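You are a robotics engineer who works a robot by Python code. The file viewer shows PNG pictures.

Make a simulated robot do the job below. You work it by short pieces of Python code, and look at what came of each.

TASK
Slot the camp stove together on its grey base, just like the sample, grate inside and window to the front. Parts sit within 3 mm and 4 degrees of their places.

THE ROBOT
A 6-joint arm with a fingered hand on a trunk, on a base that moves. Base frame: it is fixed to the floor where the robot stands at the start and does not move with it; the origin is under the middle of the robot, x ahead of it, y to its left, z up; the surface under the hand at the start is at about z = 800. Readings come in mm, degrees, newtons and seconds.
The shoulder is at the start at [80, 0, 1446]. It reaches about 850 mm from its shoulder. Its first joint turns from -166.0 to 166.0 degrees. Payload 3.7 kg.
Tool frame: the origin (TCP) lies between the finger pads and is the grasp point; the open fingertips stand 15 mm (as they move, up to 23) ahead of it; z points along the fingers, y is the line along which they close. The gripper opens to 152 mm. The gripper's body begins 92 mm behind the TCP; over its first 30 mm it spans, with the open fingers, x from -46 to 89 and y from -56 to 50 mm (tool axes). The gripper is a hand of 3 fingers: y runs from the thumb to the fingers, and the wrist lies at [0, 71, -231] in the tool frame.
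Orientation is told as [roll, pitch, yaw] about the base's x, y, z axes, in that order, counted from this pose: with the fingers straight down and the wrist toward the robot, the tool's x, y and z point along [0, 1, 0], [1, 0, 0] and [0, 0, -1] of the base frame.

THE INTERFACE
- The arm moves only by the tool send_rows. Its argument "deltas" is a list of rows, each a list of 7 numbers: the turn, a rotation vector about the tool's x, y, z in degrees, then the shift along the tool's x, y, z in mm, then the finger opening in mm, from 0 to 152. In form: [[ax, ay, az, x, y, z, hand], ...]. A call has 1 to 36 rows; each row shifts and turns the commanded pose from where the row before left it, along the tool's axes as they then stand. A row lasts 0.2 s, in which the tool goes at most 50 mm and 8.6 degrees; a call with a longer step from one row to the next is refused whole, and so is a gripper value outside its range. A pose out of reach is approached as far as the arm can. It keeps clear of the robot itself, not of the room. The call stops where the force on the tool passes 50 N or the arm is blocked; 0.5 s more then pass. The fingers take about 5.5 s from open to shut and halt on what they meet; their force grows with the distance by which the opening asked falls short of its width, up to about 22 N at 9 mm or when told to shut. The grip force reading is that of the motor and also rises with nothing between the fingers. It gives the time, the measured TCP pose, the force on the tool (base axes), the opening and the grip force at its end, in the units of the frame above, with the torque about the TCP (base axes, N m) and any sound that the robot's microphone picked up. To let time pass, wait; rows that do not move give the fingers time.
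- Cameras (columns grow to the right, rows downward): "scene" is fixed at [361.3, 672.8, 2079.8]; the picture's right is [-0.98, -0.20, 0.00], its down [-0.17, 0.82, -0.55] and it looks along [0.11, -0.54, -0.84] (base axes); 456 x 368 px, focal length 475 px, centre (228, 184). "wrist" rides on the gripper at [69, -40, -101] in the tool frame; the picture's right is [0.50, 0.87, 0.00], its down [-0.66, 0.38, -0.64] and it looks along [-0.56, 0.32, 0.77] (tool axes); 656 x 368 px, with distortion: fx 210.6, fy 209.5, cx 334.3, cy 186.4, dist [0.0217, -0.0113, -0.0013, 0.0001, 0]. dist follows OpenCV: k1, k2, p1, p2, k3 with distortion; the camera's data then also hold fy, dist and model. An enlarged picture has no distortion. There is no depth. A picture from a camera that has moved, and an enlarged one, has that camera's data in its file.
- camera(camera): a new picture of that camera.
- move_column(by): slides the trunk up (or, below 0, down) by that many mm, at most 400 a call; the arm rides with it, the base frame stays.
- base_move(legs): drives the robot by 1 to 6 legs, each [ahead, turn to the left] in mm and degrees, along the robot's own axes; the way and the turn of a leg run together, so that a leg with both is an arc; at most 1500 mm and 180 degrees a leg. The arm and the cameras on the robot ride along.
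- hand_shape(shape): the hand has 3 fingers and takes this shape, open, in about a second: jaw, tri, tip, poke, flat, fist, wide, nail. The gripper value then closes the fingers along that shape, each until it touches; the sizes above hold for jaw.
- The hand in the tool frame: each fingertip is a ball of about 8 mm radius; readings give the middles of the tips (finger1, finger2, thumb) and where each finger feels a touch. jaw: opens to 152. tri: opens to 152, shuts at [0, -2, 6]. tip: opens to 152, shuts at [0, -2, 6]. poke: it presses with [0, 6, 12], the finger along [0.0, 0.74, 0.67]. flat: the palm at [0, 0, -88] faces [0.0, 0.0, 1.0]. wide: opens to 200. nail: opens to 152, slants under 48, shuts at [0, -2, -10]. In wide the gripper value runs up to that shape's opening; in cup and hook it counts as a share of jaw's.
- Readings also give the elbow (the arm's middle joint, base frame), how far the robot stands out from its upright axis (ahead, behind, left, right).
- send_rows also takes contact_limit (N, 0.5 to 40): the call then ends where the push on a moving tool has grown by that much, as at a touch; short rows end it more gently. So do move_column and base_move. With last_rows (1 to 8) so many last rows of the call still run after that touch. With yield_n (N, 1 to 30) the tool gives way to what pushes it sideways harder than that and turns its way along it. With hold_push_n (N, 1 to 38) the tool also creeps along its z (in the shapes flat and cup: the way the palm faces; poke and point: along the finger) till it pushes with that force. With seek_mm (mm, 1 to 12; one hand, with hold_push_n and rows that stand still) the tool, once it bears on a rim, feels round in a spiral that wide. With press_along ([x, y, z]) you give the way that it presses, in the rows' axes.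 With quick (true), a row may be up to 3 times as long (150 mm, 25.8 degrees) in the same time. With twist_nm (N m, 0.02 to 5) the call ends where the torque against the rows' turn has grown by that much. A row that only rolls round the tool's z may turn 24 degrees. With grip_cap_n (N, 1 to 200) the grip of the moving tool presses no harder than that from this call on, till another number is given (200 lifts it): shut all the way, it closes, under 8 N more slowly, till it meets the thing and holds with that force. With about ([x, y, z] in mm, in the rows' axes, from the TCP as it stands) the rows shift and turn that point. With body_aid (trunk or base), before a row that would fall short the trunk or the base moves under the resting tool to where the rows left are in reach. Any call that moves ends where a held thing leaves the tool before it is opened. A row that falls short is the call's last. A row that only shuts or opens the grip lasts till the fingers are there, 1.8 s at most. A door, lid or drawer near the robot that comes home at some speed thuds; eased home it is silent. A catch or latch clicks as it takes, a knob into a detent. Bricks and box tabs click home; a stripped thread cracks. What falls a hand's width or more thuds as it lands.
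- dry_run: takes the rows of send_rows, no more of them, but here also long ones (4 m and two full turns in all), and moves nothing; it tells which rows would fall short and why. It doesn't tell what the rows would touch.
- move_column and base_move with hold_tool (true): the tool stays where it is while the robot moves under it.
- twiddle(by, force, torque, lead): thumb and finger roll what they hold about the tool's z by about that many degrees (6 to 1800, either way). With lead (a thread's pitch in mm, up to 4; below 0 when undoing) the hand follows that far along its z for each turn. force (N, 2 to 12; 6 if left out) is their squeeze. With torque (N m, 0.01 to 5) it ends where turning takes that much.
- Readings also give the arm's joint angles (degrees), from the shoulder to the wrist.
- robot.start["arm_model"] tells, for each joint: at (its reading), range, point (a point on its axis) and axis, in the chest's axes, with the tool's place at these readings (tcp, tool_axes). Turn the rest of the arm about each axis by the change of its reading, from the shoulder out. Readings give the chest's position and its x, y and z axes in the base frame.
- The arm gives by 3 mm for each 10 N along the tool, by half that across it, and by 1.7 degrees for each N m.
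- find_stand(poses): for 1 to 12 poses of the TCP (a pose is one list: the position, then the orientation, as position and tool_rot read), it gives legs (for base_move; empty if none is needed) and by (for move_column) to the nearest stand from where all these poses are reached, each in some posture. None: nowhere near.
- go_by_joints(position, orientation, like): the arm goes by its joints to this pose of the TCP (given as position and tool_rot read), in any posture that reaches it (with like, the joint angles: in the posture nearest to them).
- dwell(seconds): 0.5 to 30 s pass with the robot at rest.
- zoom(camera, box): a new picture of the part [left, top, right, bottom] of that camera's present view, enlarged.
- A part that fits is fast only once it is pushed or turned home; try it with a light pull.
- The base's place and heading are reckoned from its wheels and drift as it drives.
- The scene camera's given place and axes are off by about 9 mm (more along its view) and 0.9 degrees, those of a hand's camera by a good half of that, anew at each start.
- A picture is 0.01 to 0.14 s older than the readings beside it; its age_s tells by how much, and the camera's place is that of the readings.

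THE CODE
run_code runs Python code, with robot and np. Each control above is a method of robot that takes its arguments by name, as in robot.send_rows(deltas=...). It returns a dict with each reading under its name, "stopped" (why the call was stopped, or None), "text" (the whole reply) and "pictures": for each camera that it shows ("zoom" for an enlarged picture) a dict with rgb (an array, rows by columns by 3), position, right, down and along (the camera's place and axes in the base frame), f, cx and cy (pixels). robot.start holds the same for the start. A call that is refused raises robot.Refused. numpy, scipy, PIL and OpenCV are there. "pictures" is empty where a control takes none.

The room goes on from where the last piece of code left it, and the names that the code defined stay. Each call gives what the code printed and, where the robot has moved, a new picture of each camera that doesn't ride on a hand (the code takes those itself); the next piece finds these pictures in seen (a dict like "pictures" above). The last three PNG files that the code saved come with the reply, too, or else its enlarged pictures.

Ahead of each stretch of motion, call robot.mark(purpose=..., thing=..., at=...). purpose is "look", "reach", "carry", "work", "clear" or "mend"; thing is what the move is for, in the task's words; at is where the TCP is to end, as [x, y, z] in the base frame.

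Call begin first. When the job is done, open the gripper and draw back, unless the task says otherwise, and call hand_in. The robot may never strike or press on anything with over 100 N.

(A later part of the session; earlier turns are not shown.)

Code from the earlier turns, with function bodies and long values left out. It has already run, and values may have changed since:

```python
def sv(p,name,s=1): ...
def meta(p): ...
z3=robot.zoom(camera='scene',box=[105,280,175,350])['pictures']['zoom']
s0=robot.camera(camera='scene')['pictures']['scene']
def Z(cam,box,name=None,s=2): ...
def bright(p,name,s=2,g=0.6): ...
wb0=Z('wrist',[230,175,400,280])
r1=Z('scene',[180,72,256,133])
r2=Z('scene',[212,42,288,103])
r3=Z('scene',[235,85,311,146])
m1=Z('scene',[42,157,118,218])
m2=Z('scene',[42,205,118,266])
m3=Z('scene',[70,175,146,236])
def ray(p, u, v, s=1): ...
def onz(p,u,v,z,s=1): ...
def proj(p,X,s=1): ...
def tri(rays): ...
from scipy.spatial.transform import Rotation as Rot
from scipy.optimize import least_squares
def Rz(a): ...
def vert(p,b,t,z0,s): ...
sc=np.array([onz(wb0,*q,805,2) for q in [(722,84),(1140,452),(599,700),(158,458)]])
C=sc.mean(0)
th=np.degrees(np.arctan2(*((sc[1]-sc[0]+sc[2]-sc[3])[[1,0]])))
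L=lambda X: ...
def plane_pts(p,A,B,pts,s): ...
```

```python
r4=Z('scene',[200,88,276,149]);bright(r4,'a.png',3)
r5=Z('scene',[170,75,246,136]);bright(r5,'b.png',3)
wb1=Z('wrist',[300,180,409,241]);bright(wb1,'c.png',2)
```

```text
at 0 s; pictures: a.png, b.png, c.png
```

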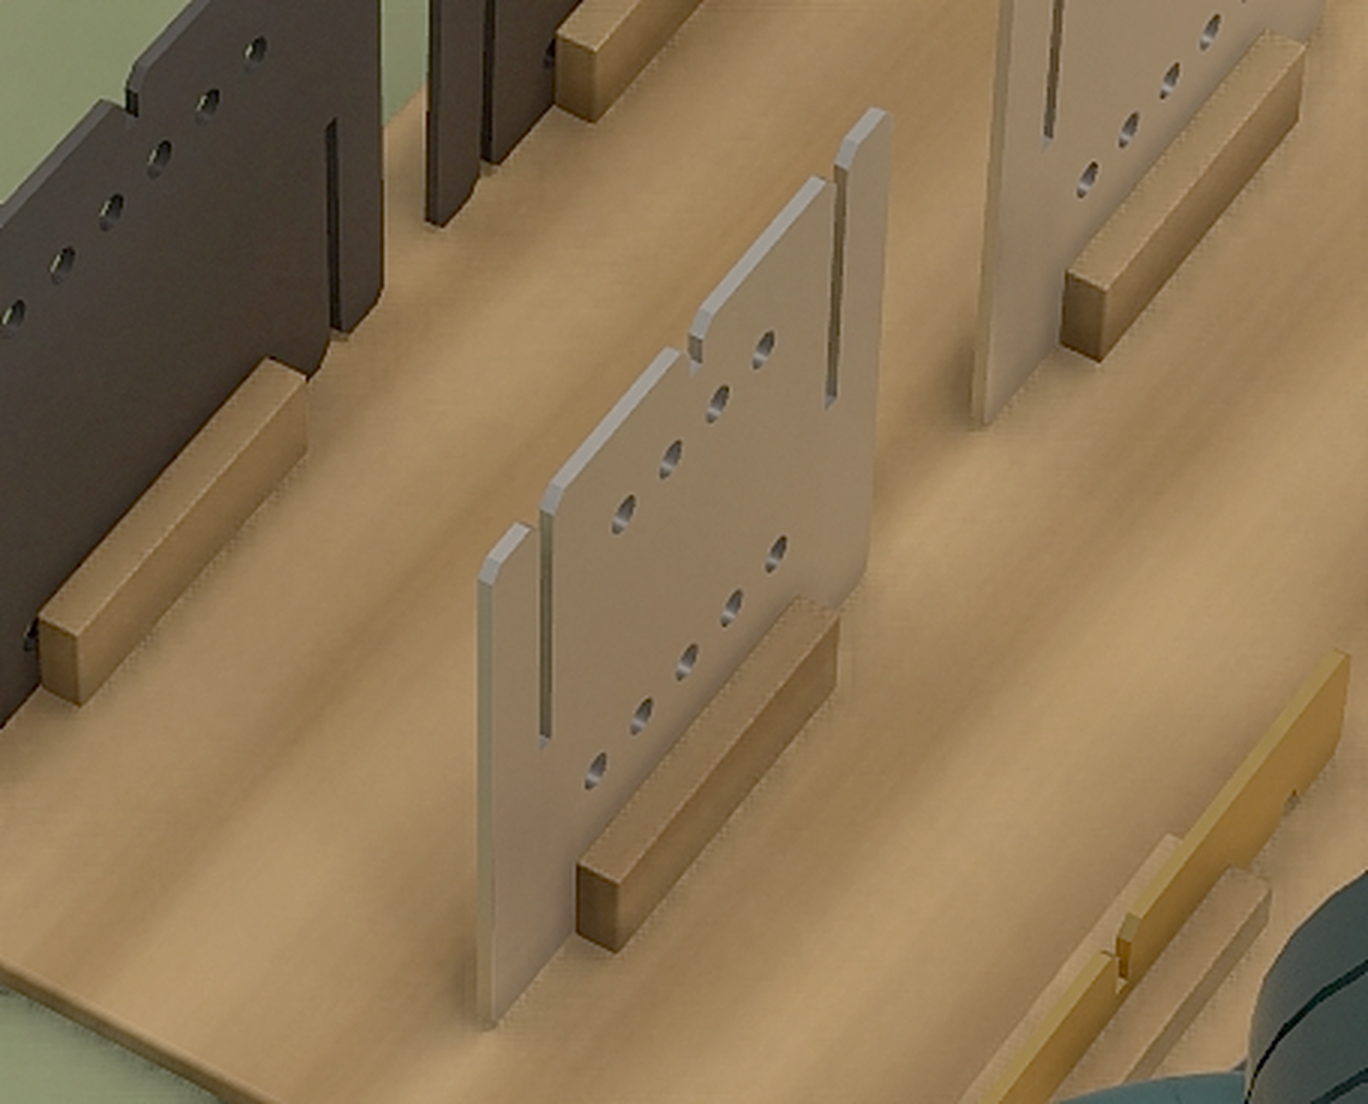

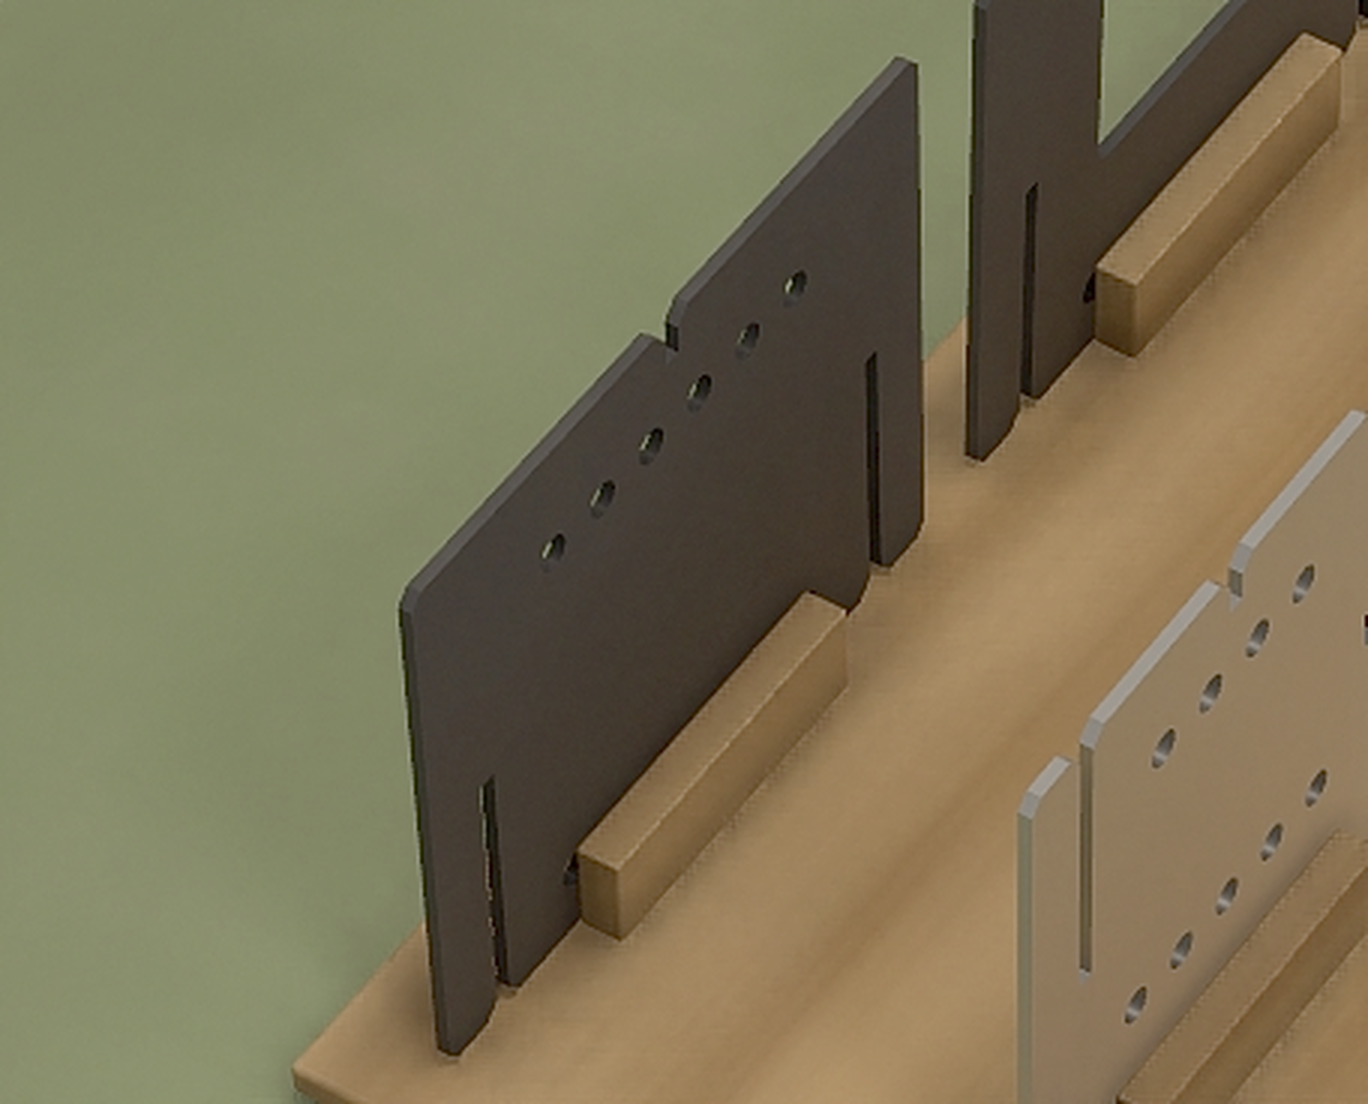

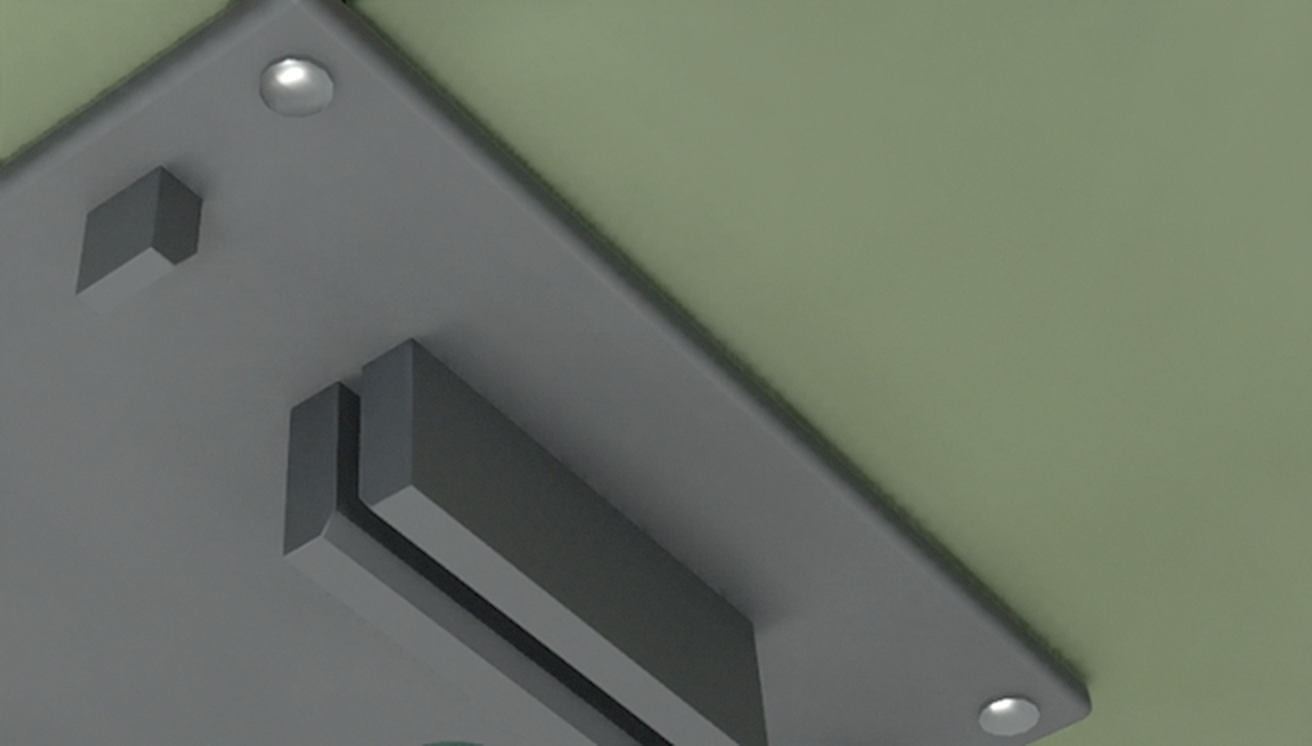

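```python
# front face (toward the robot) outlines
def face(p,b,yaw,pts,s=3,z0=806):
    A=onz(p,*b,z0,s);u=Rz(yaw)@np.array([0,-1.,0]);n=np.cross(u,[0,0,1.]);out=[]
    for q in pts:
        o,d=ray(p,*q,s);X=o+d*((A-o)@n)/(d@n);out.append([(X-A)@u,X[2]-z0])
    return A,np.array(out)
a=onz(r5,458,1053,806,3);b=onz(r5,887,567,806,3);print(np.degrees(np.arctan2(*(a-b)[[1,0]]))-90)
a=onz(r4,618,953,806,3);b=onz(r4,838,682,806,3);print(np.degrees(np.arctan2(*(a-b)[[1,0]]))-90,np.linalg.norm(a-b))
A,o=face(r4,(497,1025),-22,[(493,584),(501,562),(531,528),(552,517),(560,491),(680,354),(703,338),(712,315),(826,183),(847,168),(856,145),(885,113),(890,118),(864,575),(551,737),(836,397),(702,362),(624,514),(671,459),(717,404),(764,350),(596,771),(641,716),(687,662),(732,608),(776,554),(577,932),(577,863)])
print(A);print(o)
A,o=face(r5,(458,1053),-22,[(414,614),(420,591),(654,339),(678,326),(686,301),(911,64),(917,68),(923,520),(887,567),(881,562),(876,351),(494,774),(509,985),(517,986),(553,552),(602,498),(651,444),(699,390),(748,338),(795,287)])
print(A);print(o)
A,o=face(r3,(793,692),-22,[(798,611),(806,590),(1138,167),(1143,170),(1131,240),(846,614),(836,626),(1089,298),(1080,309),(972,422),(963,434),(868,604),(872,568)])
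print(A);print(o)
g1=Z('scene',[102,287,178,348]);bright(g1,'a.png',3)
w1=Z('wrist',[120,60,320,172]);bright(w1,'b.png',2)
h1=Z('scene',[170,185,252,251]);bright(h1,'c.png',3)
```

```text
-21.15536647426751
-21.031127458258283 79.63880061617846
[ 566.42 -304.32  806.  ]
[[ -1.11 126.63]
 [  1.42 130.05]
 [ 10.94 130.03]
 [ 17.66 126.6 ]
 [ 20.18 131.11]
 [ 58.99 131.31]
 [ 66.63 128.58]
 [ 69.46 132.03]
 [107.37 132.74]
 [114.6  130.32]
 [117.42 133.82]
 [127.28 133.57]
 [129.18 130.64]
 [128.54   5.34]
 [ 17.84  66.22]
 [114.56  69.12]
 [ 66.52 122.38]
 [ 41.32 105.15]
 [ 56.81 105.48]
 [ 72.1  106.13]
 [ 87.87 106.19]
 [ 33.19  41.23]
 [ 48.45  41.97]
 [ 64.2   42.07]
 [ 79.72  42.52]
 [ 95.01  43.32]
 [ 27.32  -0.43]
 [ 27.05  20.5 ]]
[ 685.32 -330.62  806.  ]
[[ -1.31 124.61]
 [  0.93 128.61]
 [ 73.72 129.96]
 [ 81.16 126.95]
 [ 83.97 131.02]
 [157.26 131.07]
 [159.2  128.49]
 [158.63   6.25]
 [145.84   4.12]
 [143.82   7.39]
 [143.78  66.67]
 [ 17.62  63.6 ]
 [ 17.02   3.27]
 [ 19.42   0.59]
 [ 39.83 103.8 ]
 [ 55.39 104.28]
 [ 71.1  104.76]
 [ 86.62 105.52]
 [102.57 105.51]
 [118.01 105.79]]
[ 409.49 -434.47  806.  ]
[[ -2.77  26.35]
 [ -0.42  30.18]
 [128.98  33.61]
 [131.85  30.31]
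 [131.98  10.35]
 [ 19.69   4.14]
 [ 15.78   4.32]
 [115.3    8.36]
 [111.62   8.45]
 [ 66.51  16.43]
 [ 63.02  16.16]
 [ 29.45  -2.19]
 [ 28.86   8.94]]
at 0 s; pictures: a.png, b.png, c.png
```

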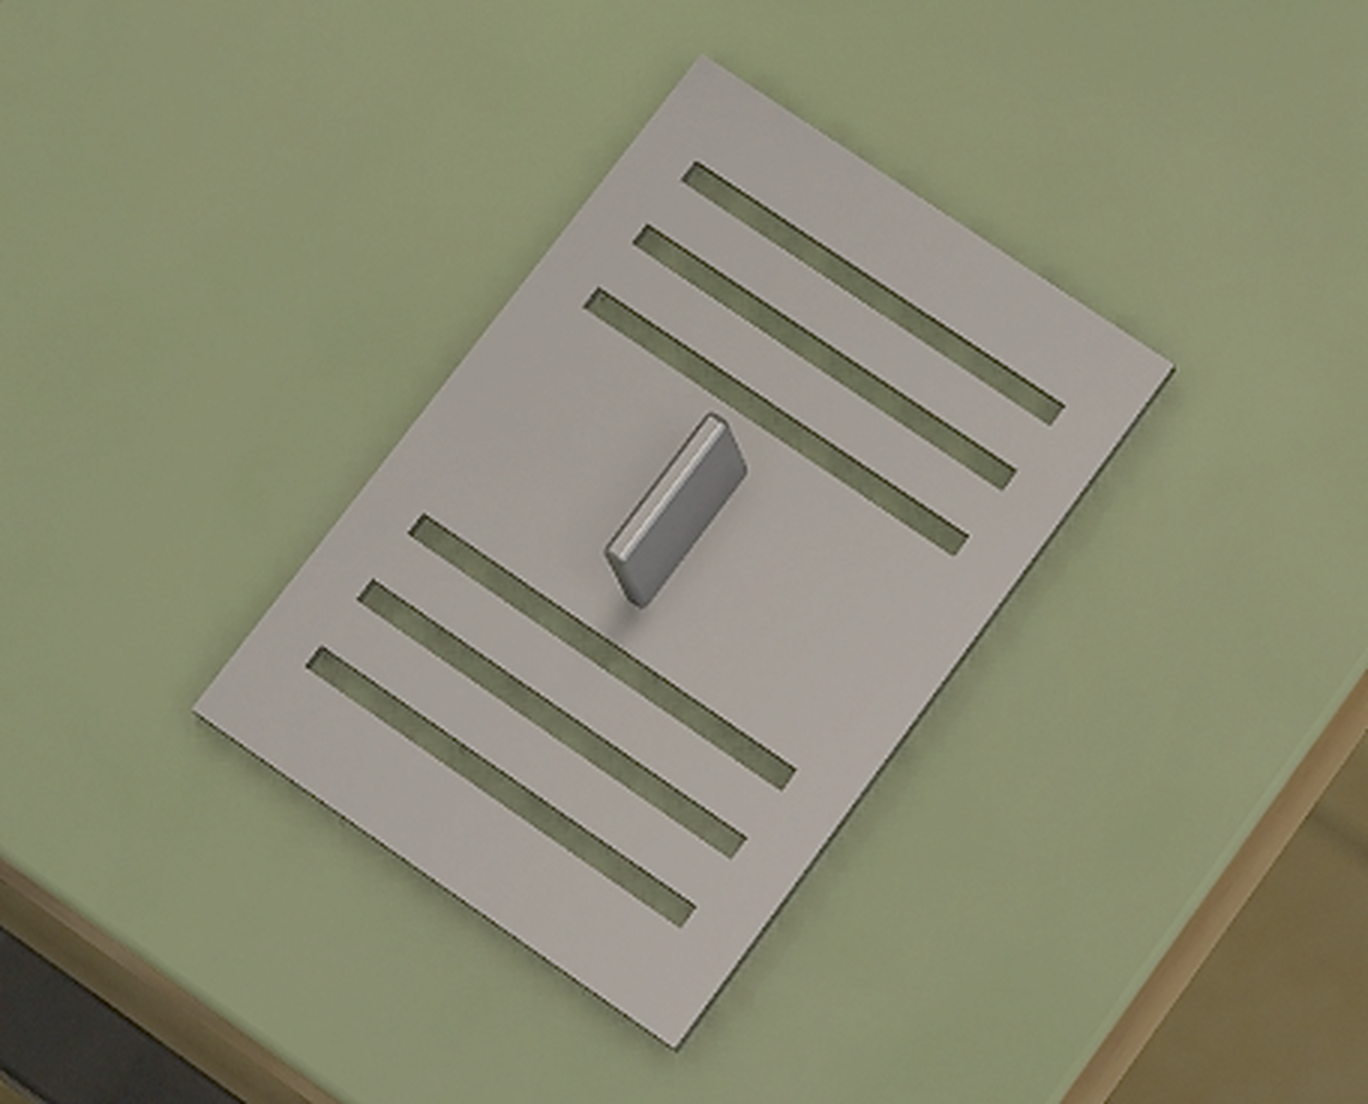

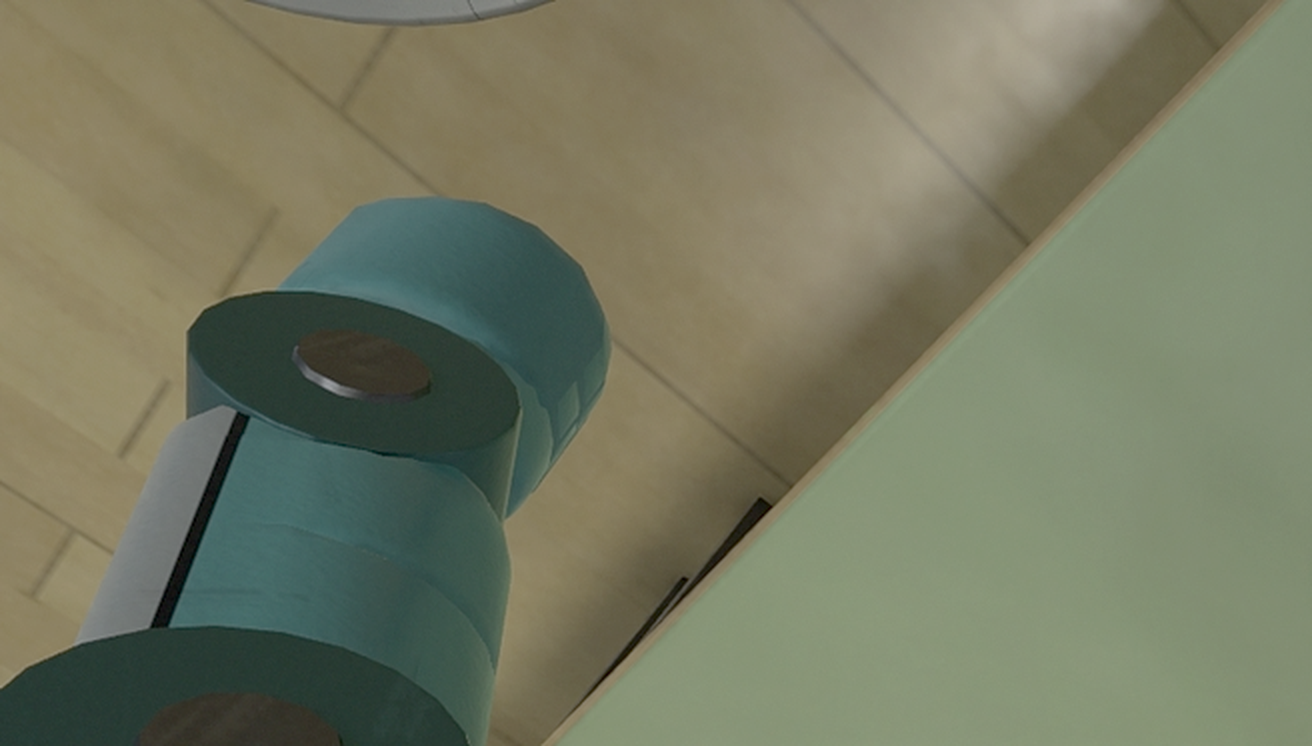

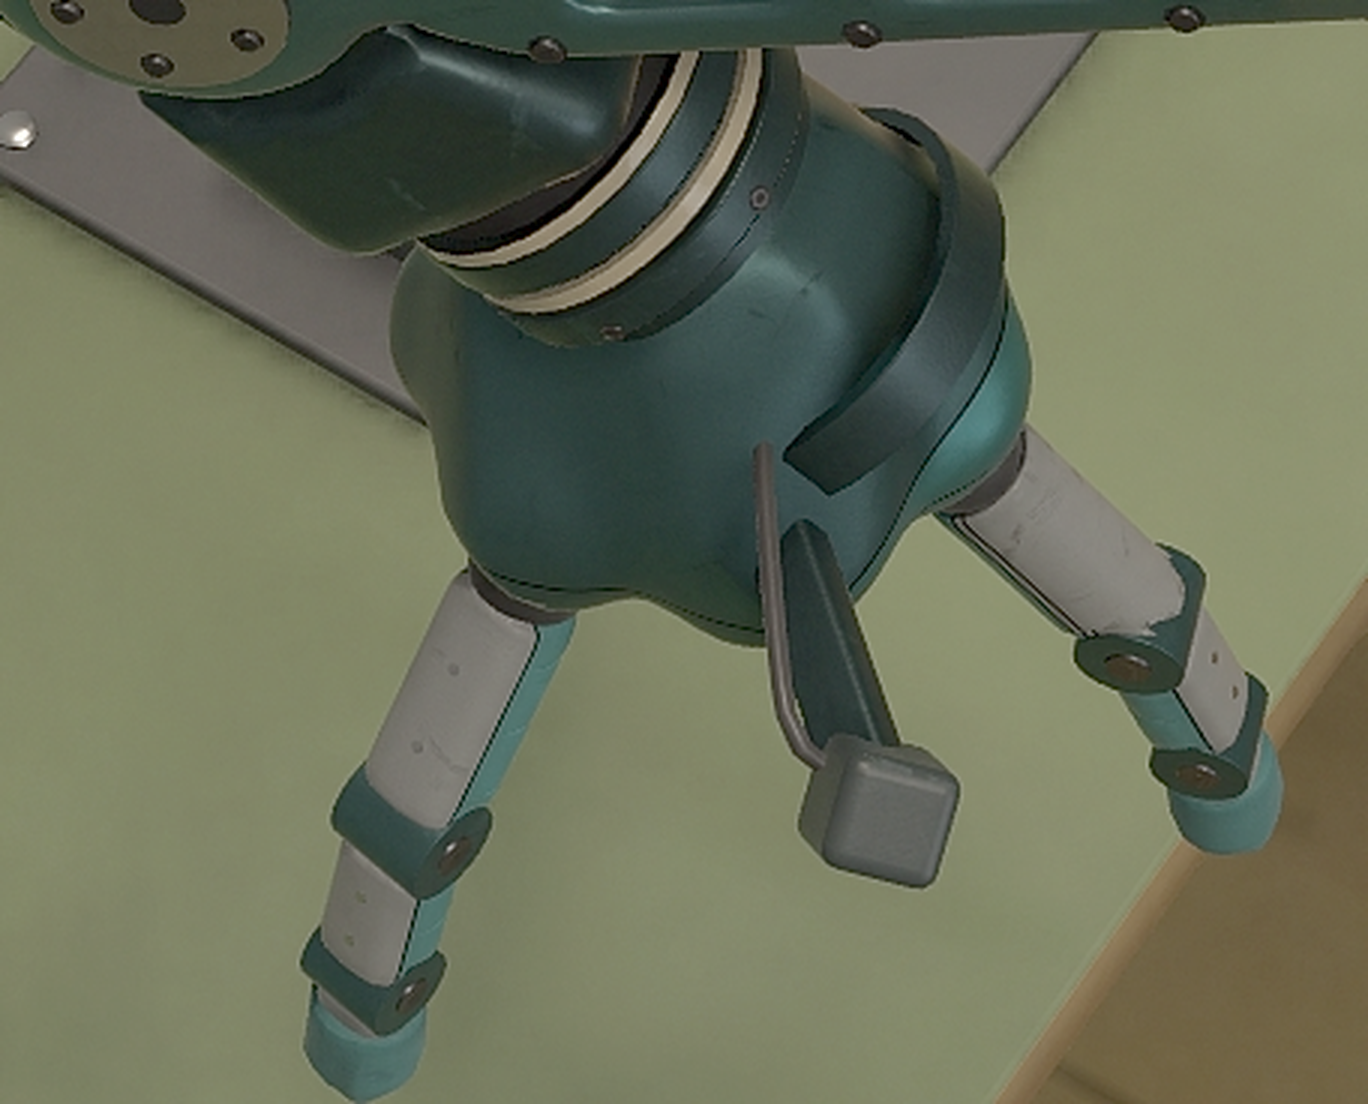

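```python
AM=robot.start['arm_model']
R0=np.array([[0,1,0],[1,0,0],[0,0,-1.]]).T
def Rtool(rpy): return Rot.from_euler('xyz',rpy,degrees=True).as_matrix()@R0
def rpy_of(R): return Rot.from_matrix(R@R0.T).as_euler('xyz',degrees=True)
JI=[0,1,3,4,5,6]
at=np.array(AM['at']);rng=np.array(AM['range']);PT=np.array(AM['point']);AX=np.array(AM['axis'])
def fk(q):
    R=np.eye(3);t=np.zeros(3);pts=[]
    for i in JI:
        Ri=Rot.from_rotvec(AX[i]/np.linalg.norm(AX[i])*np.radians(q[i]-at[i])).as_matrix()
        pts.append(R@PT[i]+t)
        t=R@(PT[i]-Ri@PT[i])+t;R=R@Ri
    return R@np.array(AM['tcp'])+t,R@np.array(AM['tool_axes']).T,pts
def ik(P,R,stand,q0=None):
    x,y,h,zc=stand
    Pl=Rz(h).T@(np.array(P)-[x,y,zc]);Rl=Rz(h).T@R
    q=at.copy() if q0 is None else np.array(q0,float)
    def f(v):
        qq=q.copy();qq[JI]=v;p,r,_=fk(qq)
        return np.r_[p-Pl,200*Rot.from_matrix(r@Rl.T).as_rotvec()]
    v0=np.clip(q[JI],rng[JI,0]+.5,rng[JI,1]-.5)
    s=least_squares(f,v0,bounds=(rng[JI,0],rng[JI,1]));q[JI]=s.x
    return q,np.linalg.norm(s.fun)
TH=-21.
T2B=lambda X,Y,z:Rz(TH)@np.array([X,Y,z],float)
keys={'s1':(637,-146,920,0),'s2':(637,-323,920,0),'bb':(758,-142,920,0),'bf':(758,-327,920,0),'bfup':(758,-327,960,0),'bar1':(538,-145,832,0),'bar2':(538,-325,832,0),
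'sideL':(629,140,918,90),'sideR':(629,14,918,90),'sideL-':(629,140,918,-90),'sideR-':(629,14,918,-90),'backup':(677,77,1060,0),'frontup':(581,77,1060,0),'gr':(629,77,845,0),'gpick':(518,542,820,0)}
for (X,Y,h,zc) in [(290,0,0,1370),(290,30,0,1200)]:
    b=T2B(X,Y,0);print('stand',X,Y,h,zc)
    for k,(x,y,z,a) in keys.items():
        q0=at.copy();q0[0]=-np.degrees(np.arctan2(y-Y,x-X-80))+h;q0[1]=90;q0[3]=70;q0[5]=-80
        q,e=ik(T2B(x,y,z),Rtool([0,0,TH+a]),(b[0],b[1],TH+h,zc),q0);print(k,q.round(0),round(e,1))
poses=[list(T2B(*keys[k][:3]))+[0,0,TH+keys[k][3]] for k in ['s2','bb','bf','bar1','sideL','sideR','backup','frontup','gr','gpick']]
print(robot.find_stand(poses=poses)['text'])
print(robot.find_stand(poses=poses[:-1])['text'])
b1=Z('scene',[260,210,456,368]);bright(b1,'a.png',2)
b2=Z('scene',[300,20,456,230]);bright(b2,'b.png',2)
for z in (0,150,250,350,800): print(z,proj(b1,[0,0,z],2),proj(b1,[268,0,z],2),proj(b1,[0,-304,z],2))
```

```text
stand 290 0 0 1370
s1 [  28.   -8.    0.  120.  -21. -115.  -42.] 123.2
s2 [  44.   65.    0.    2.  -27. -109.  -43.] 56.3
bb [  17.   65.    0.    2.  -12. -115.  -18.] 48.8
bf [  35.   58.    0.   24.  -24. -115.  -39.] 0.0
bfup [  35.   71.    0.    2.  -23. -108.  -36.] 8.2
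bar1 [  37.  -14.    0.  114.  -25. -115.  -48.] 63.7
bar2 [  54.   17.    0.   81.  -36. -115.  -67.] 17.3
sideL [ -35.   -3.    0.  120.  -38. -115.  -79.] 77.4
sideR [ -15.   -6.    0.  127.  -44. -115.  -99.] 36.3
sideL- [ -15.   -0.    0.  125.   41. -107.  124.] 0.0
sideR- [  10.   -5.    0.  127.   45. -115.  104.] 25.4
backup [ -16.  -16.    0.  145.   13. -115.   26.] 201.4
frontup [ -26.  -26.    0.  147.   16. -115.   38.] 192.6
gr [ -16.   -9.    0.  108.   11. -115.   22.] 93.0
gpick [-68.  54.   0.  14.  37. -78.  57.] 40.0
stand 290 30 0 1200
s1 [  32.  -10.    0.  147.  -32. -115.  -60.] 198.6
s2 [  49.   81.    0.    2.  -32. -115.  -62.] 90.0
bb [  24.   78.    0.    2.  -17. -115.  -36.] 128.2
bf [  39.   83.    0.    2.  -27. -115.  -46.] 26.6
bfup [  39.   87.    0.    2.  -28. -115.  -50.] 43.5
bar1 [  48.  -21.    0.  147.  -30. -115.  -70.] 136.7
bar2 [  56.   17.    0.  108.  -49. -115.  -93.] 97.7
sideL [ -37.   -0.    0.  146.  -63. -115. -109.] 146.9
sideR [ -18.    4.    0.  147.  -69. -115. -133.] 105.6
sideL- [  -2.    8.    0.  147.   61. -115.  144.] 74.5
sideR- [  24.    3.    0.  147.   69. -115.  128.] 116.7
backup [   0.   -4.    0.  147.   34. -115.   27.] 296.4
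frontup [  -1.   59.    0.  147.  164. -115.  172.] 69.1
gr [ -13.  -26.    0.  147.    8. -115.   19.] 175.8
gpick [ -67.   53.    0.   50.   41. -115.   81.] 0.5
legs: None
by: None
legs: None
by: None
0 [378.83 584.06] [ 93.36 525.52] [401.72 284.78]
150 [413.02 535.3 ] [108.81 473.77] [434.61 221.95]
250 [438.38 499.12] [120.25 435.44] [458.8  175.71]
350 [466.14 459.52] [132.76 393.55] [485.09 125.48]
800 [632.34 222.48] [207.25 144.07] [ 638.37 -167.37]
at 0 s; pictures: scene, a.png, b.png
```

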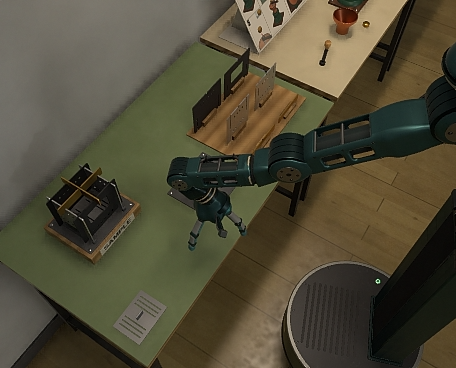

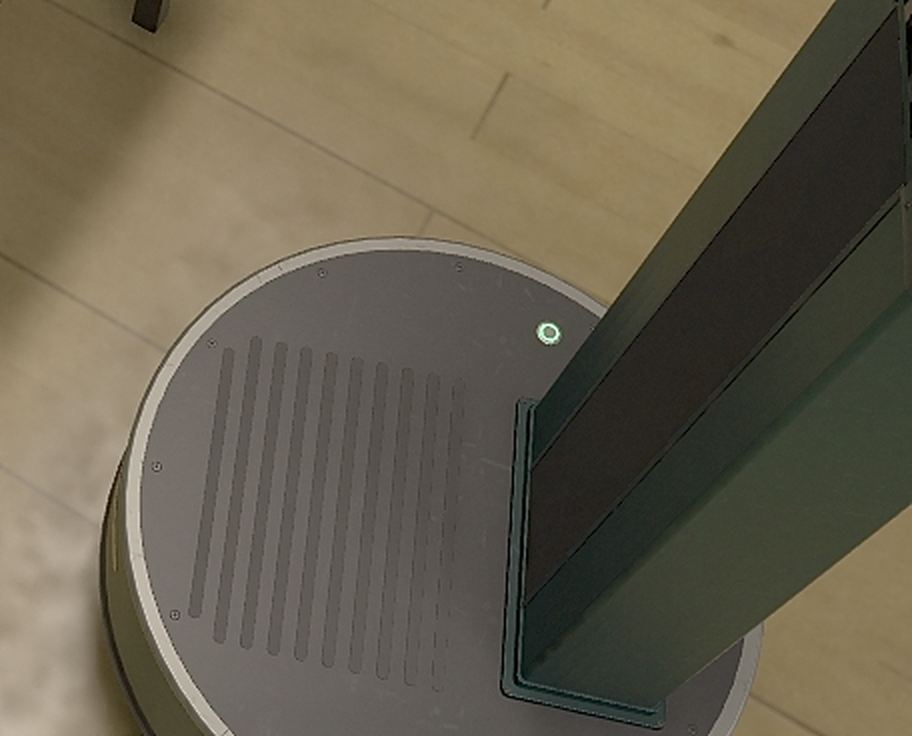

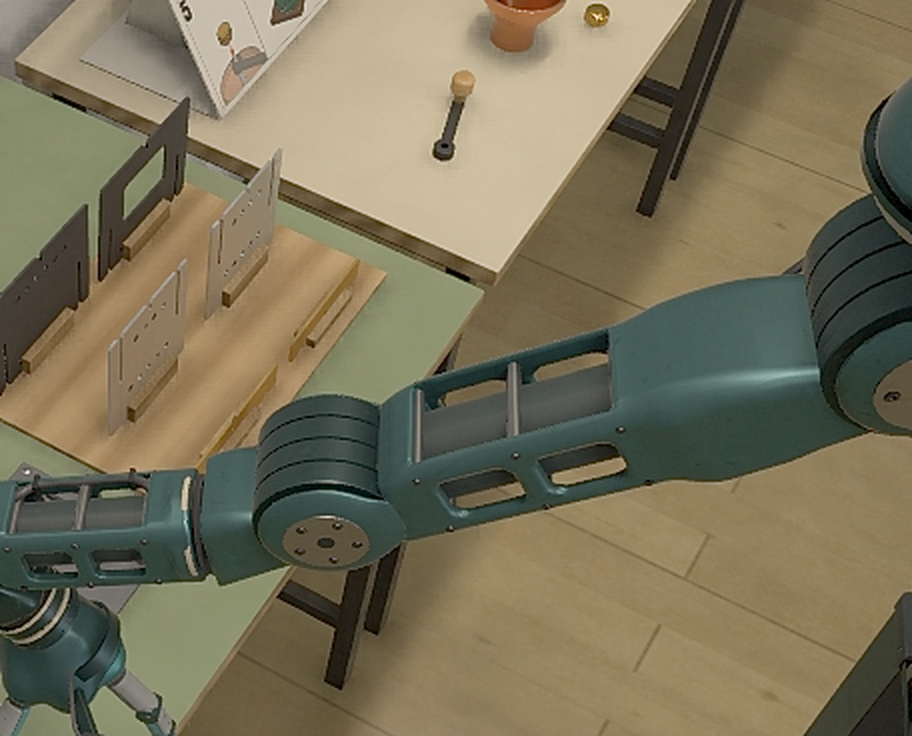

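```python
W_T=np.array([0,70.7,-230.6])
Lu=np.linalg.norm(PT[3]-PT[1]);Lf=np.linalg.norm(PT[5]-PT[3])
def pitch(v): return np.degrees(np.arctan2(v[2],np.hypot(v[0],v[1])))
pu0=pitch(PT[3]-PT[1]);pf0=pitch(PT[5]-PT[3]);pa0=pitch(AX[4]);print(Lu,Lf,pu0,pf0,pa0)
FL_T=np.array([0,-0.6428,0.766])
def wrap(a): return (a+180)%360-180
def aik(P,R,S,h=0):
    # S shoulder position, h heading
    w=np.array(P)+R@W_T-S;d=np.linalg.norm(w)
    if d>=Lu+Lf or d<=abs(Lu-Lf): return None
    az=np.arctan2(w[1],w[0]);el=pitch(w)
    a=np.degrees(np.arccos((Lu**2+d*d-Lf**2)/(2*Lu*d)));b=np.degrees(np.arccos((Lf**2+d*d-Lu**2)/(2*Lf*d)))
    pu=el-a;pf=el+b
    q1=at[1]+pu-pu0;q3=at[3]+(pf-pu)-(pf0-pu0);pa=np.radians(pf+pa0-pf0)
    ex=np.array([np.cos(az)*np.cos(pa),np.sin(az)*np.cos(pa),np.sin(pa)]);ey=np.array([-np.sin(az),np.cos(az),0]);ez=np.cross(ex,ey)
    f=R@FL_T;q5=-np.degrees(np.arccos(f@ex));q4=np.degrees(np.arctan2(f@ey,-f@ez))
    k=np.cross(ex,f);k/=np.linalg.norm(k);q6=np.degrees(np.arctan2(np.cross(k,R[:,0])@f,k@R[:,0]))
    return np.array([wrap(h-np.degrees(az)),q1,0,q3,q4,q5,q6,d])
print(aik(robot.start['position'],Rtool([0,0,-.1]),np.array([79.5,-.4,1446])))
def marg(q):
    if q is None: return -99
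    return min(min(q[i]-rng[i,0],rng[i,1]-q[i]) for i in JI+[])if q[7]<590 else 590-q[7]-1
def RT(a,t): return Rtool([0,0,a])@Rot.from_euler('y',t,degrees=True).as_matrix()
RTc={}
def RTT(a,t):
    if (a,t) not in RTc: RTc[a,t]=RT(a,t)
    return RTc[a,t]
tasks={'s1L':((637,-146,920),(629,140,918),40,40,(90,-90)),'s2R':((637,-323,920),(629,14,918),40,40,(90,-90)),
'bb':((758,-142,920),(677,77,918),140,140,(0,)),'bf':((758,-327,920),(581,77,918),40,140,(0,)),
'bar1':((538,-145,828),(629,77,942),30,25,(0,)),'bar2':((538,-325,828),(629,77,942),30,40,(90,-90)),'gr':((518,542,820),(629,77,845),40,120,(0,))}
def evalt(k,S,a,t,da):
    p,g,l1,l2,_=tasks[k];p=np.array(p,float);g=np.array(g,float)
    seq=[(p,a),(p+[0,0,l1],a),((p+g)/2+[0,0,(l1+l2)/2],a+da/2),(g+[0,0,l2],a+da),(g,a+da)]
    m=99;last=None
    for P,aa in seq:
        q=aik(P,RTT(aa,t),S);m=min(m,marg(q))
        if m<0: return m
        if q[1]<-12: return -1
        if last is not None and abs(q[6]-last[6])>150: return -50
        last=q
    return m
import itertools,time
def best(k,Xs,Ys,tilts=(0,),zs=(1470,1400,1320,1240,1160)):
    return max((evalt(k,np.array([Xs,Ys,z]),a,t,da),z,a,t,da) for z in zs for a in (0,180) for t in tilts for da in tasks[k][4])
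t0=time.time()
for k in tasks:
    print(k,'Ys=',list(range(-450,451,75)))
    for Xs in (100,175,250,325,400):
        row=[best(k,Xs,Ys) for Ys in range(-450,451,75)]
        print(Xs,' '.join(('%3d%s'%(r[0],'a' if r[2]==0 else 'B')) if r[0]>0 else '   .' for r in row))
print(time.time()-t0)
```

```text
343.1479855689087 264.01583285856174 -34.12376844040439 -22.257214976363823 -14.61381431100461
[  -6.12   51.13    0.     22.69    4.36 -113.6     6.53  605.25]
s1L Ys= [-450, -375, -300, -225, -150, -75, 0, 75, 150, 225, 300, 375, 450]
100    .    .    .    .    .    .   9B  17B   2B    .    .    .    .
175    .    .    .    .    .   2B  13B  17B  12B    .    .    .    .
250    .    .    .    .    .   4B  16B  11B   5B   0B    .    .    .
325    .    .    .    .    .   7B  17B   8B   0B    .    .    .    .
400    .    .    .    .    .    .    .   8B    .    .    .    .    .
s2R Ys= [-450, -375, -300, -225, -150, -75, 0, 75, 150, 225, 300, 375, 450]
100    .    .    .   1B   9B  19B    .    .    .    .    .    .    .
175    .    .    .   6B  17B  19B   3B    .    .    .    .    .    .
250    .    .    .   9B  20B  14B   7B    .    .    .    .    .    .
325    .    .    .  13B  20B  11B   2B    .    .    .    .    .    .
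400    .    .    .    .    .  11B   0B    .    .    .    .    .    .
bb Ys= [-450, -375, -300, -225, -150, -75, 0, 75, 150, 225, 300, 375, 450]
100    .    .    .    .    .    .    .    .    .    .    .    .    .
175    .    .   4B   0B    .    .    .    .    .    .    .    .    .
250    .   8B   7B   1B    .    .    .    .    .    .    .    .    .
325    .  15B  11B   2B    .    .    .    .   2B   5B    .    .    .
400    .   8B  13B   3B    .    .    .    .    .  13B   0B    .    .
bf Ys= [-450, -375, -300, -225, -150, -75, 0, 75, 150, 225, 300, 375, 450]
100    .    .    .    .    .    .    .    .    .    .    .    .    .
175    .    .    .    .    .    .    .    .    .    .    .    .    .
250    .    .    .    .    .    .    .    .    .    .    .    .    .
325   4B    .    .    .    .    .    .    .    .    .    .    .    .
400    .   1B    .    .    .    .    .    .    .    .    .    .    .
bar1 Ys= [-450, -375, -300, -225, -150, -75, 0, 75, 150, 225, 300, 375, 450]
100    .    .    .   3B    .    .    .    .   0B   6B   8B    .    .
175    .    .  21B  12B    .    .    .    .   3B  10B   9B    .    .
250    .  20B  35B  18B    .    .    .    .   4B  12B  12B    .    .
325   3B  38B    .    .    .    .    .    .   8B  22B  20B    .    .
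400   9B  30B    .    .    .    .    .    .    .  10B  13B    .    .
bar2 Ys= [-450, -375, -300, -225, -150, -75, 0, 75, 150, 225, 300, 375, 450]
100    .    .    .   3B  15B  21B   4B    .    .    .    .    .    .
175    .    .    .  16B  29B  21B   5B    .    .    .    .    .    .
250    .    .    .  23B  24B  16B   9B    .    .    .    .    .    .
325    .    .    .    .    .  14B   6B    .    .    .    .    .    .
400    .    .    .    .    .    .    .    .    .    .    .    .    .
gr Ys= [-450, -375, -300, -225, -150, -75, 0, 75, 150, 225, 300, 375, 450]
100    .    .    .    .    .    .    .    .    .    .    .    .    .
175    .    .    .    .    .    .    .    .    .    .    .    .    .
250    .    .    .    .    .    .    .    .    .    .    .    .    .
325    .    .    .    .    .    .    .    .    .    .    .    .    .
400    .    .    .    .    .    .    .    .    .    .    .    .    .
0.8727974891662598
at 0 s; pictures: none, as the robot has not moved
```

```python
for k in ('bb','bf','bar1','gr'): tasks[k]=tasks[k][:4]+((0,180,-180),)
YS=list(range(-450,451,75))
for k in tasks:
    print(k,'   ','     '.join('%4d'%y for y in YS))
    for Xs in (100,175,250,325,400):
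        out=[]
        for Ys in YS:
            s='       .'
            for tl in (0,10,20,30,40):
                r=best(k,Xs,Ys,tilts=(tl,-tl) if tl else (0,))
                if r[0]>6: s='%s%+3d%s%2d '%('a' if r[2]==0 else 'B',r[3],'*' if abs(r[4])==180 else '|',r[0]);break
            out.append(s)
        print(Xs,' '.join(out))
```

```text
s1L     -450     -375     -300     -225     -150      -75        0       75      150      225      300      375      450
100        .        .        .        . B+40| 6  B+30| 9  B +0| 9  B +0|17  B+10|14  B+30|10         .        .        .
175        .        .        .        . B+40| 8  B+20| 6  B +0|13  B +0|17  B +0|12  B+20| 6  B+30| 8         .        .
250        .        .        .        . B+40| 6  B-10| 7  B +0|16  B +0|11  B+10|10  B+20| 9  B+30| 9         .        .
325        .        .        .        .        . B +0| 7  B +0|17  B +0| 8  B+10| 6  B+30| 9         . a-40| 9         .
400        .        .        .        .        . B-30|12  B-10|11  B +0| 8         .        .        .        . a-40|13 
s2R     -450     -375     -300     -225     -150      -75        0       75      150      225      300      375      450
100        .        . B+30| 6  B+20| 6  B +0| 9  B +0|19  B+20|20  B+30|11  B+40| 6         .        .        .        .
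175        . B+40| 7  B+40| 8  B +0| 6  B +0|17  B +0|19  B+10|18  B+20| 8  B+40| 6         .        .        .        .
250        .        . B+40| 8  B +0| 9  B +0|20  B +0|14  B +0| 7  B+10| 6  B+40|16         .        .        .        .
325        .        . B-20| 6  B +0|13  B +0|20  B +0|11  B+10| 9  B+20| 6  B+40| 6         .        .        .        .
400        .        . B-40|17  B-10|11  B-10|14  B +0|11         .        .        .        .        .        .        .
bb     -450     -375     -300     -225     -150      -75        0       75      150      225      300      375      450
100        .        .        .        .        .        .        .        .        .        .        .        .        .
175 B-40|26  B-20|17  B-10| 8  B-30| 8         .        .        .        . B+30| 7  B+30| 8         .        .        .
250 B-20|15  B +0| 8  B +0| 7  B-40| 9         .        .        .        .        . B+20|10  B+30|12  B+40|11         .
325 B-10|11  B +0|15  B +0|11         .        .        .        .        .        . B+10|14  B+20|14  B+30| 8         .
400 B-10|14  B +0| 8  B +0|13         .        .        .        .        .        . B +0|13  B+20|15  B+20|11  B+40|14 
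bf     -450     -375     -300     -225     -150      -75        0       75      150      225      300      375      450
100        .        .        .        .        .        .        .        .        .        .        .        .        .
175 B-20| 8  B-40| 6         .        .        .        .        .        .        .        .        .        .        .
250 B-10| 6         .        .        .        .        .        .        .        .        .        .        .        .
325 B-10| 8         .        .        .        .        .        .        .        .        .        .        .        .
400 B-10|10         .        .        .        .        .        .        .        .        .        .        .        .
bar1     -450     -375     -300     -225     -150      -75        0       75      150      225      300      375      450
100        . B-30|21  B-10|12  B-20| 7         .        .        . B+30| 6  B+20| 8  B +0| 6  B +0| 8  B+20|20         .
175 B-30|33  B-10|26  B +0|21  B +0|12  B+20|12  B+30| 7  B+40| 6  B+40| 6  B+20| 7  B +0|10  B +0| 9  B+20|18  B+30|17 
250 B-10|14  B +0|20  B +0|35  B +0|18  B+20|17  B+30|10         . B+40| 7  B-10| 7  B +0|12  B +0|12  B+10|18  B+30|19 
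325 B-10|34  B +0|38  B+10|31  B+30|24         .        .        .        . B +0| 8  B +0|22  B +0|20  B+10|10  B+30|26 
400 B +0| 9  B +0|30  B+20|18         .        .        .        .        . B-20| 9  B +0|10  B +0|13  B+20|21  B+20|13 
bar2     -450     -375     -300     -225     -150      -75        0       75      150      225      300      375      450
100        .        .        . B+30|10  B +0|15  B +0|21  B+10|16  B+20| 6  B+40|15         .        .        .        .
175        .        . B+40| 7  B +0|16  B +0|29  B +0|21  B+10|19  B+20| 9  B+40| 8         .        .        .        .
250        .        .        . B +0|23  B +0|24  B +0|16  B +0| 9  B+20|15  a-30| 6         .        .        .        .
325        .        .        . B-20|22  B-10|17  B +0|14  B +0| 6  B+20|11  B+30| 7         .        .        .        .
400        .        .        . B-40|15  B-30|10         .        .        .        .        .        .        .        .
gr     -450     -375     -300     -225     -150      -75        0       75      150      225      300      375      450
100        .        .        .        .        .        . B-30| 6         .        .        .        .        .        .
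175        .        .        .        .        . B-40| 9  B-40| 7         .        .        .        .        .        .
250        .        .        .        .        . B-30| 6         .        .        .        .        .        .        .
325        .        .        .        .        .        .        .        .        . a +0* 8         .        .        .
400        .        .        .        .        .        .        .        .        .        .        .        .        .
at 0 s; pictures: none, as the robot has not moved
```

```python
B2T=lambda P:np.array(P)@Rz(TH)
print('edge wrist',B2T(onz(w1,545,746,799,2)),B2T(onz(w1,1272,0,799,2)))
print('edge scene',B2T([onz(s0,*q,800,3) for q in [(1000,310),(445,1098)]]))
print('legs',B2T(onz(b2,335,685,0,2)),B2T(onz(b2,373,632,0,2)))
for z in (200,250): print('column',[onz(b1,*q,z,2) for q in [(517,399),(502,692),(660,728),(525,676)]], 'rim',[onz(b1,*q,z,2) for q in [(125,480),(400,237),(762,650)]])
b3=Z('scene',[90,250,290,368]);bright(b3,'a.png',2,0.45)
w2=Z('wrist',[0,0,330,300]);bright(w2,'b.png',2,0.5)
hd=70;S1=np.array([232,-25,1446.]);S2=S1+Rz(hd)@[260,0,0];print(S2)
for k in tasks:
    print(k,[ (round(evalt(k,S,a,0,da),1)) for S in (S1,S2) for a,da in ((180,90 if k in('s1L','s2R','bar2') else 0),(0,-180))])
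for n,P,a,S in [('s1',(637,-146,920),180,S1),('L',(629,140,960),-90,S1),('s2',(637,-323,920),180,S1),('R',(629,14,960),-90,S1),('bf',(758,-327,920),180,S1-[0,0,130]),('F',(581,77,1065),180,S2),('Fd',(581,77,920),180,S2),('g',(518,542,820),0,S2),('G',(629,77,845),180,S2),('bb',(758,-142,920),180,S2),('B',(677,77,1065),180,S2)]:
    print(n,aik(P,RT(a,0),S,hd))
```

```text
edge wrist [437.45  57.75 799.  ] [433.53 257.64 799.  ]
edge scene [[ 420.98 -452.88  800.  ]
 [ 421.29  631.6   800.  ]]
legs [ 468.22 -407.46    0.  ] [ 464.17 -515.8     0.  ]
column [array([ -72.28, -122.69,  200.  ]), array([-70.72, 132.01, 200.  ]), array([-197.68,  134.35,  200.  ]), array([-88.67, 115.3 , 200.  ])] rim [array([255.99,  19.84, 200.  ]), array([  39.58, -257.23,  200.  ]), array([-279.9 ,   54.15,  200.  ])]
column [array([ -60.75, -101.53,  250.  ]), array([-59.23, 146.39, 250.  ]), array([-182.82,  148.67,  250.  ]), array([-76.7 , 130.13, 250.  ])] rim [array([258.79,  37.2 , 250.  ]), array([  48.14, -232.5 ,  250.  ]), array([-262.84,   70.61,  250.  ])]
[ 320.93  219.32 1446.  ]
s1L [np.float64(10.8), np.float64(-12.3), np.float64(-9.6), -99]
s2R [np.float64(7.1), -99, -99, -99]
bb [np.float64(-7.2), -99, np.float64(-4.3), -99]
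bf [-99, -99, -99, -99]
bar1 [np.float64(-6.1), np.float64(-4.1), np.float64(19.1), np.float64(-15.7)]
bar2 [np.float64(9.1), -99, -99, -99]
gr [-99, -99, -1, np.float64(3.9)]
s1 [ 89.9   10.     0.    95.19  13.7  -67.51 159.18 462.23]
L [ 56.64  19.96   0.    89.36  39.01 -96.51 112.47 481.38]
s2 [111.71  26.54   0.    69.87  27.7  -66.96 134.07 536.49]
R [  74.57   18.32    0.     91.92   42.43 -108.25  100.02  473.12]
bf [103.56  49.92   0.    53.7   22.2  -70.12 145.16 570.84]
F [ 106.93    2.9     0.    140.37   23.94 -107.86  157.83  280.6 ]
Fd [106.93  -9.69   0.   117.58  23.53 -75.31 143.77 378.65]
g [  19.69   24.81    0.     50.5    30.34 -101.71   49.49  576.34]
G [100.95  -3.5    0.    95.14  22.92 -58.07 142.72 462.38]
bb [114.6   43.55   0.    38.22  33.09 -55.77 122.8  593.33]
B [  96.51   14.31    0.    123.9    16.98 -100.82  162.37  352.58]
at 0 s; pictures: a.png, b.png
```

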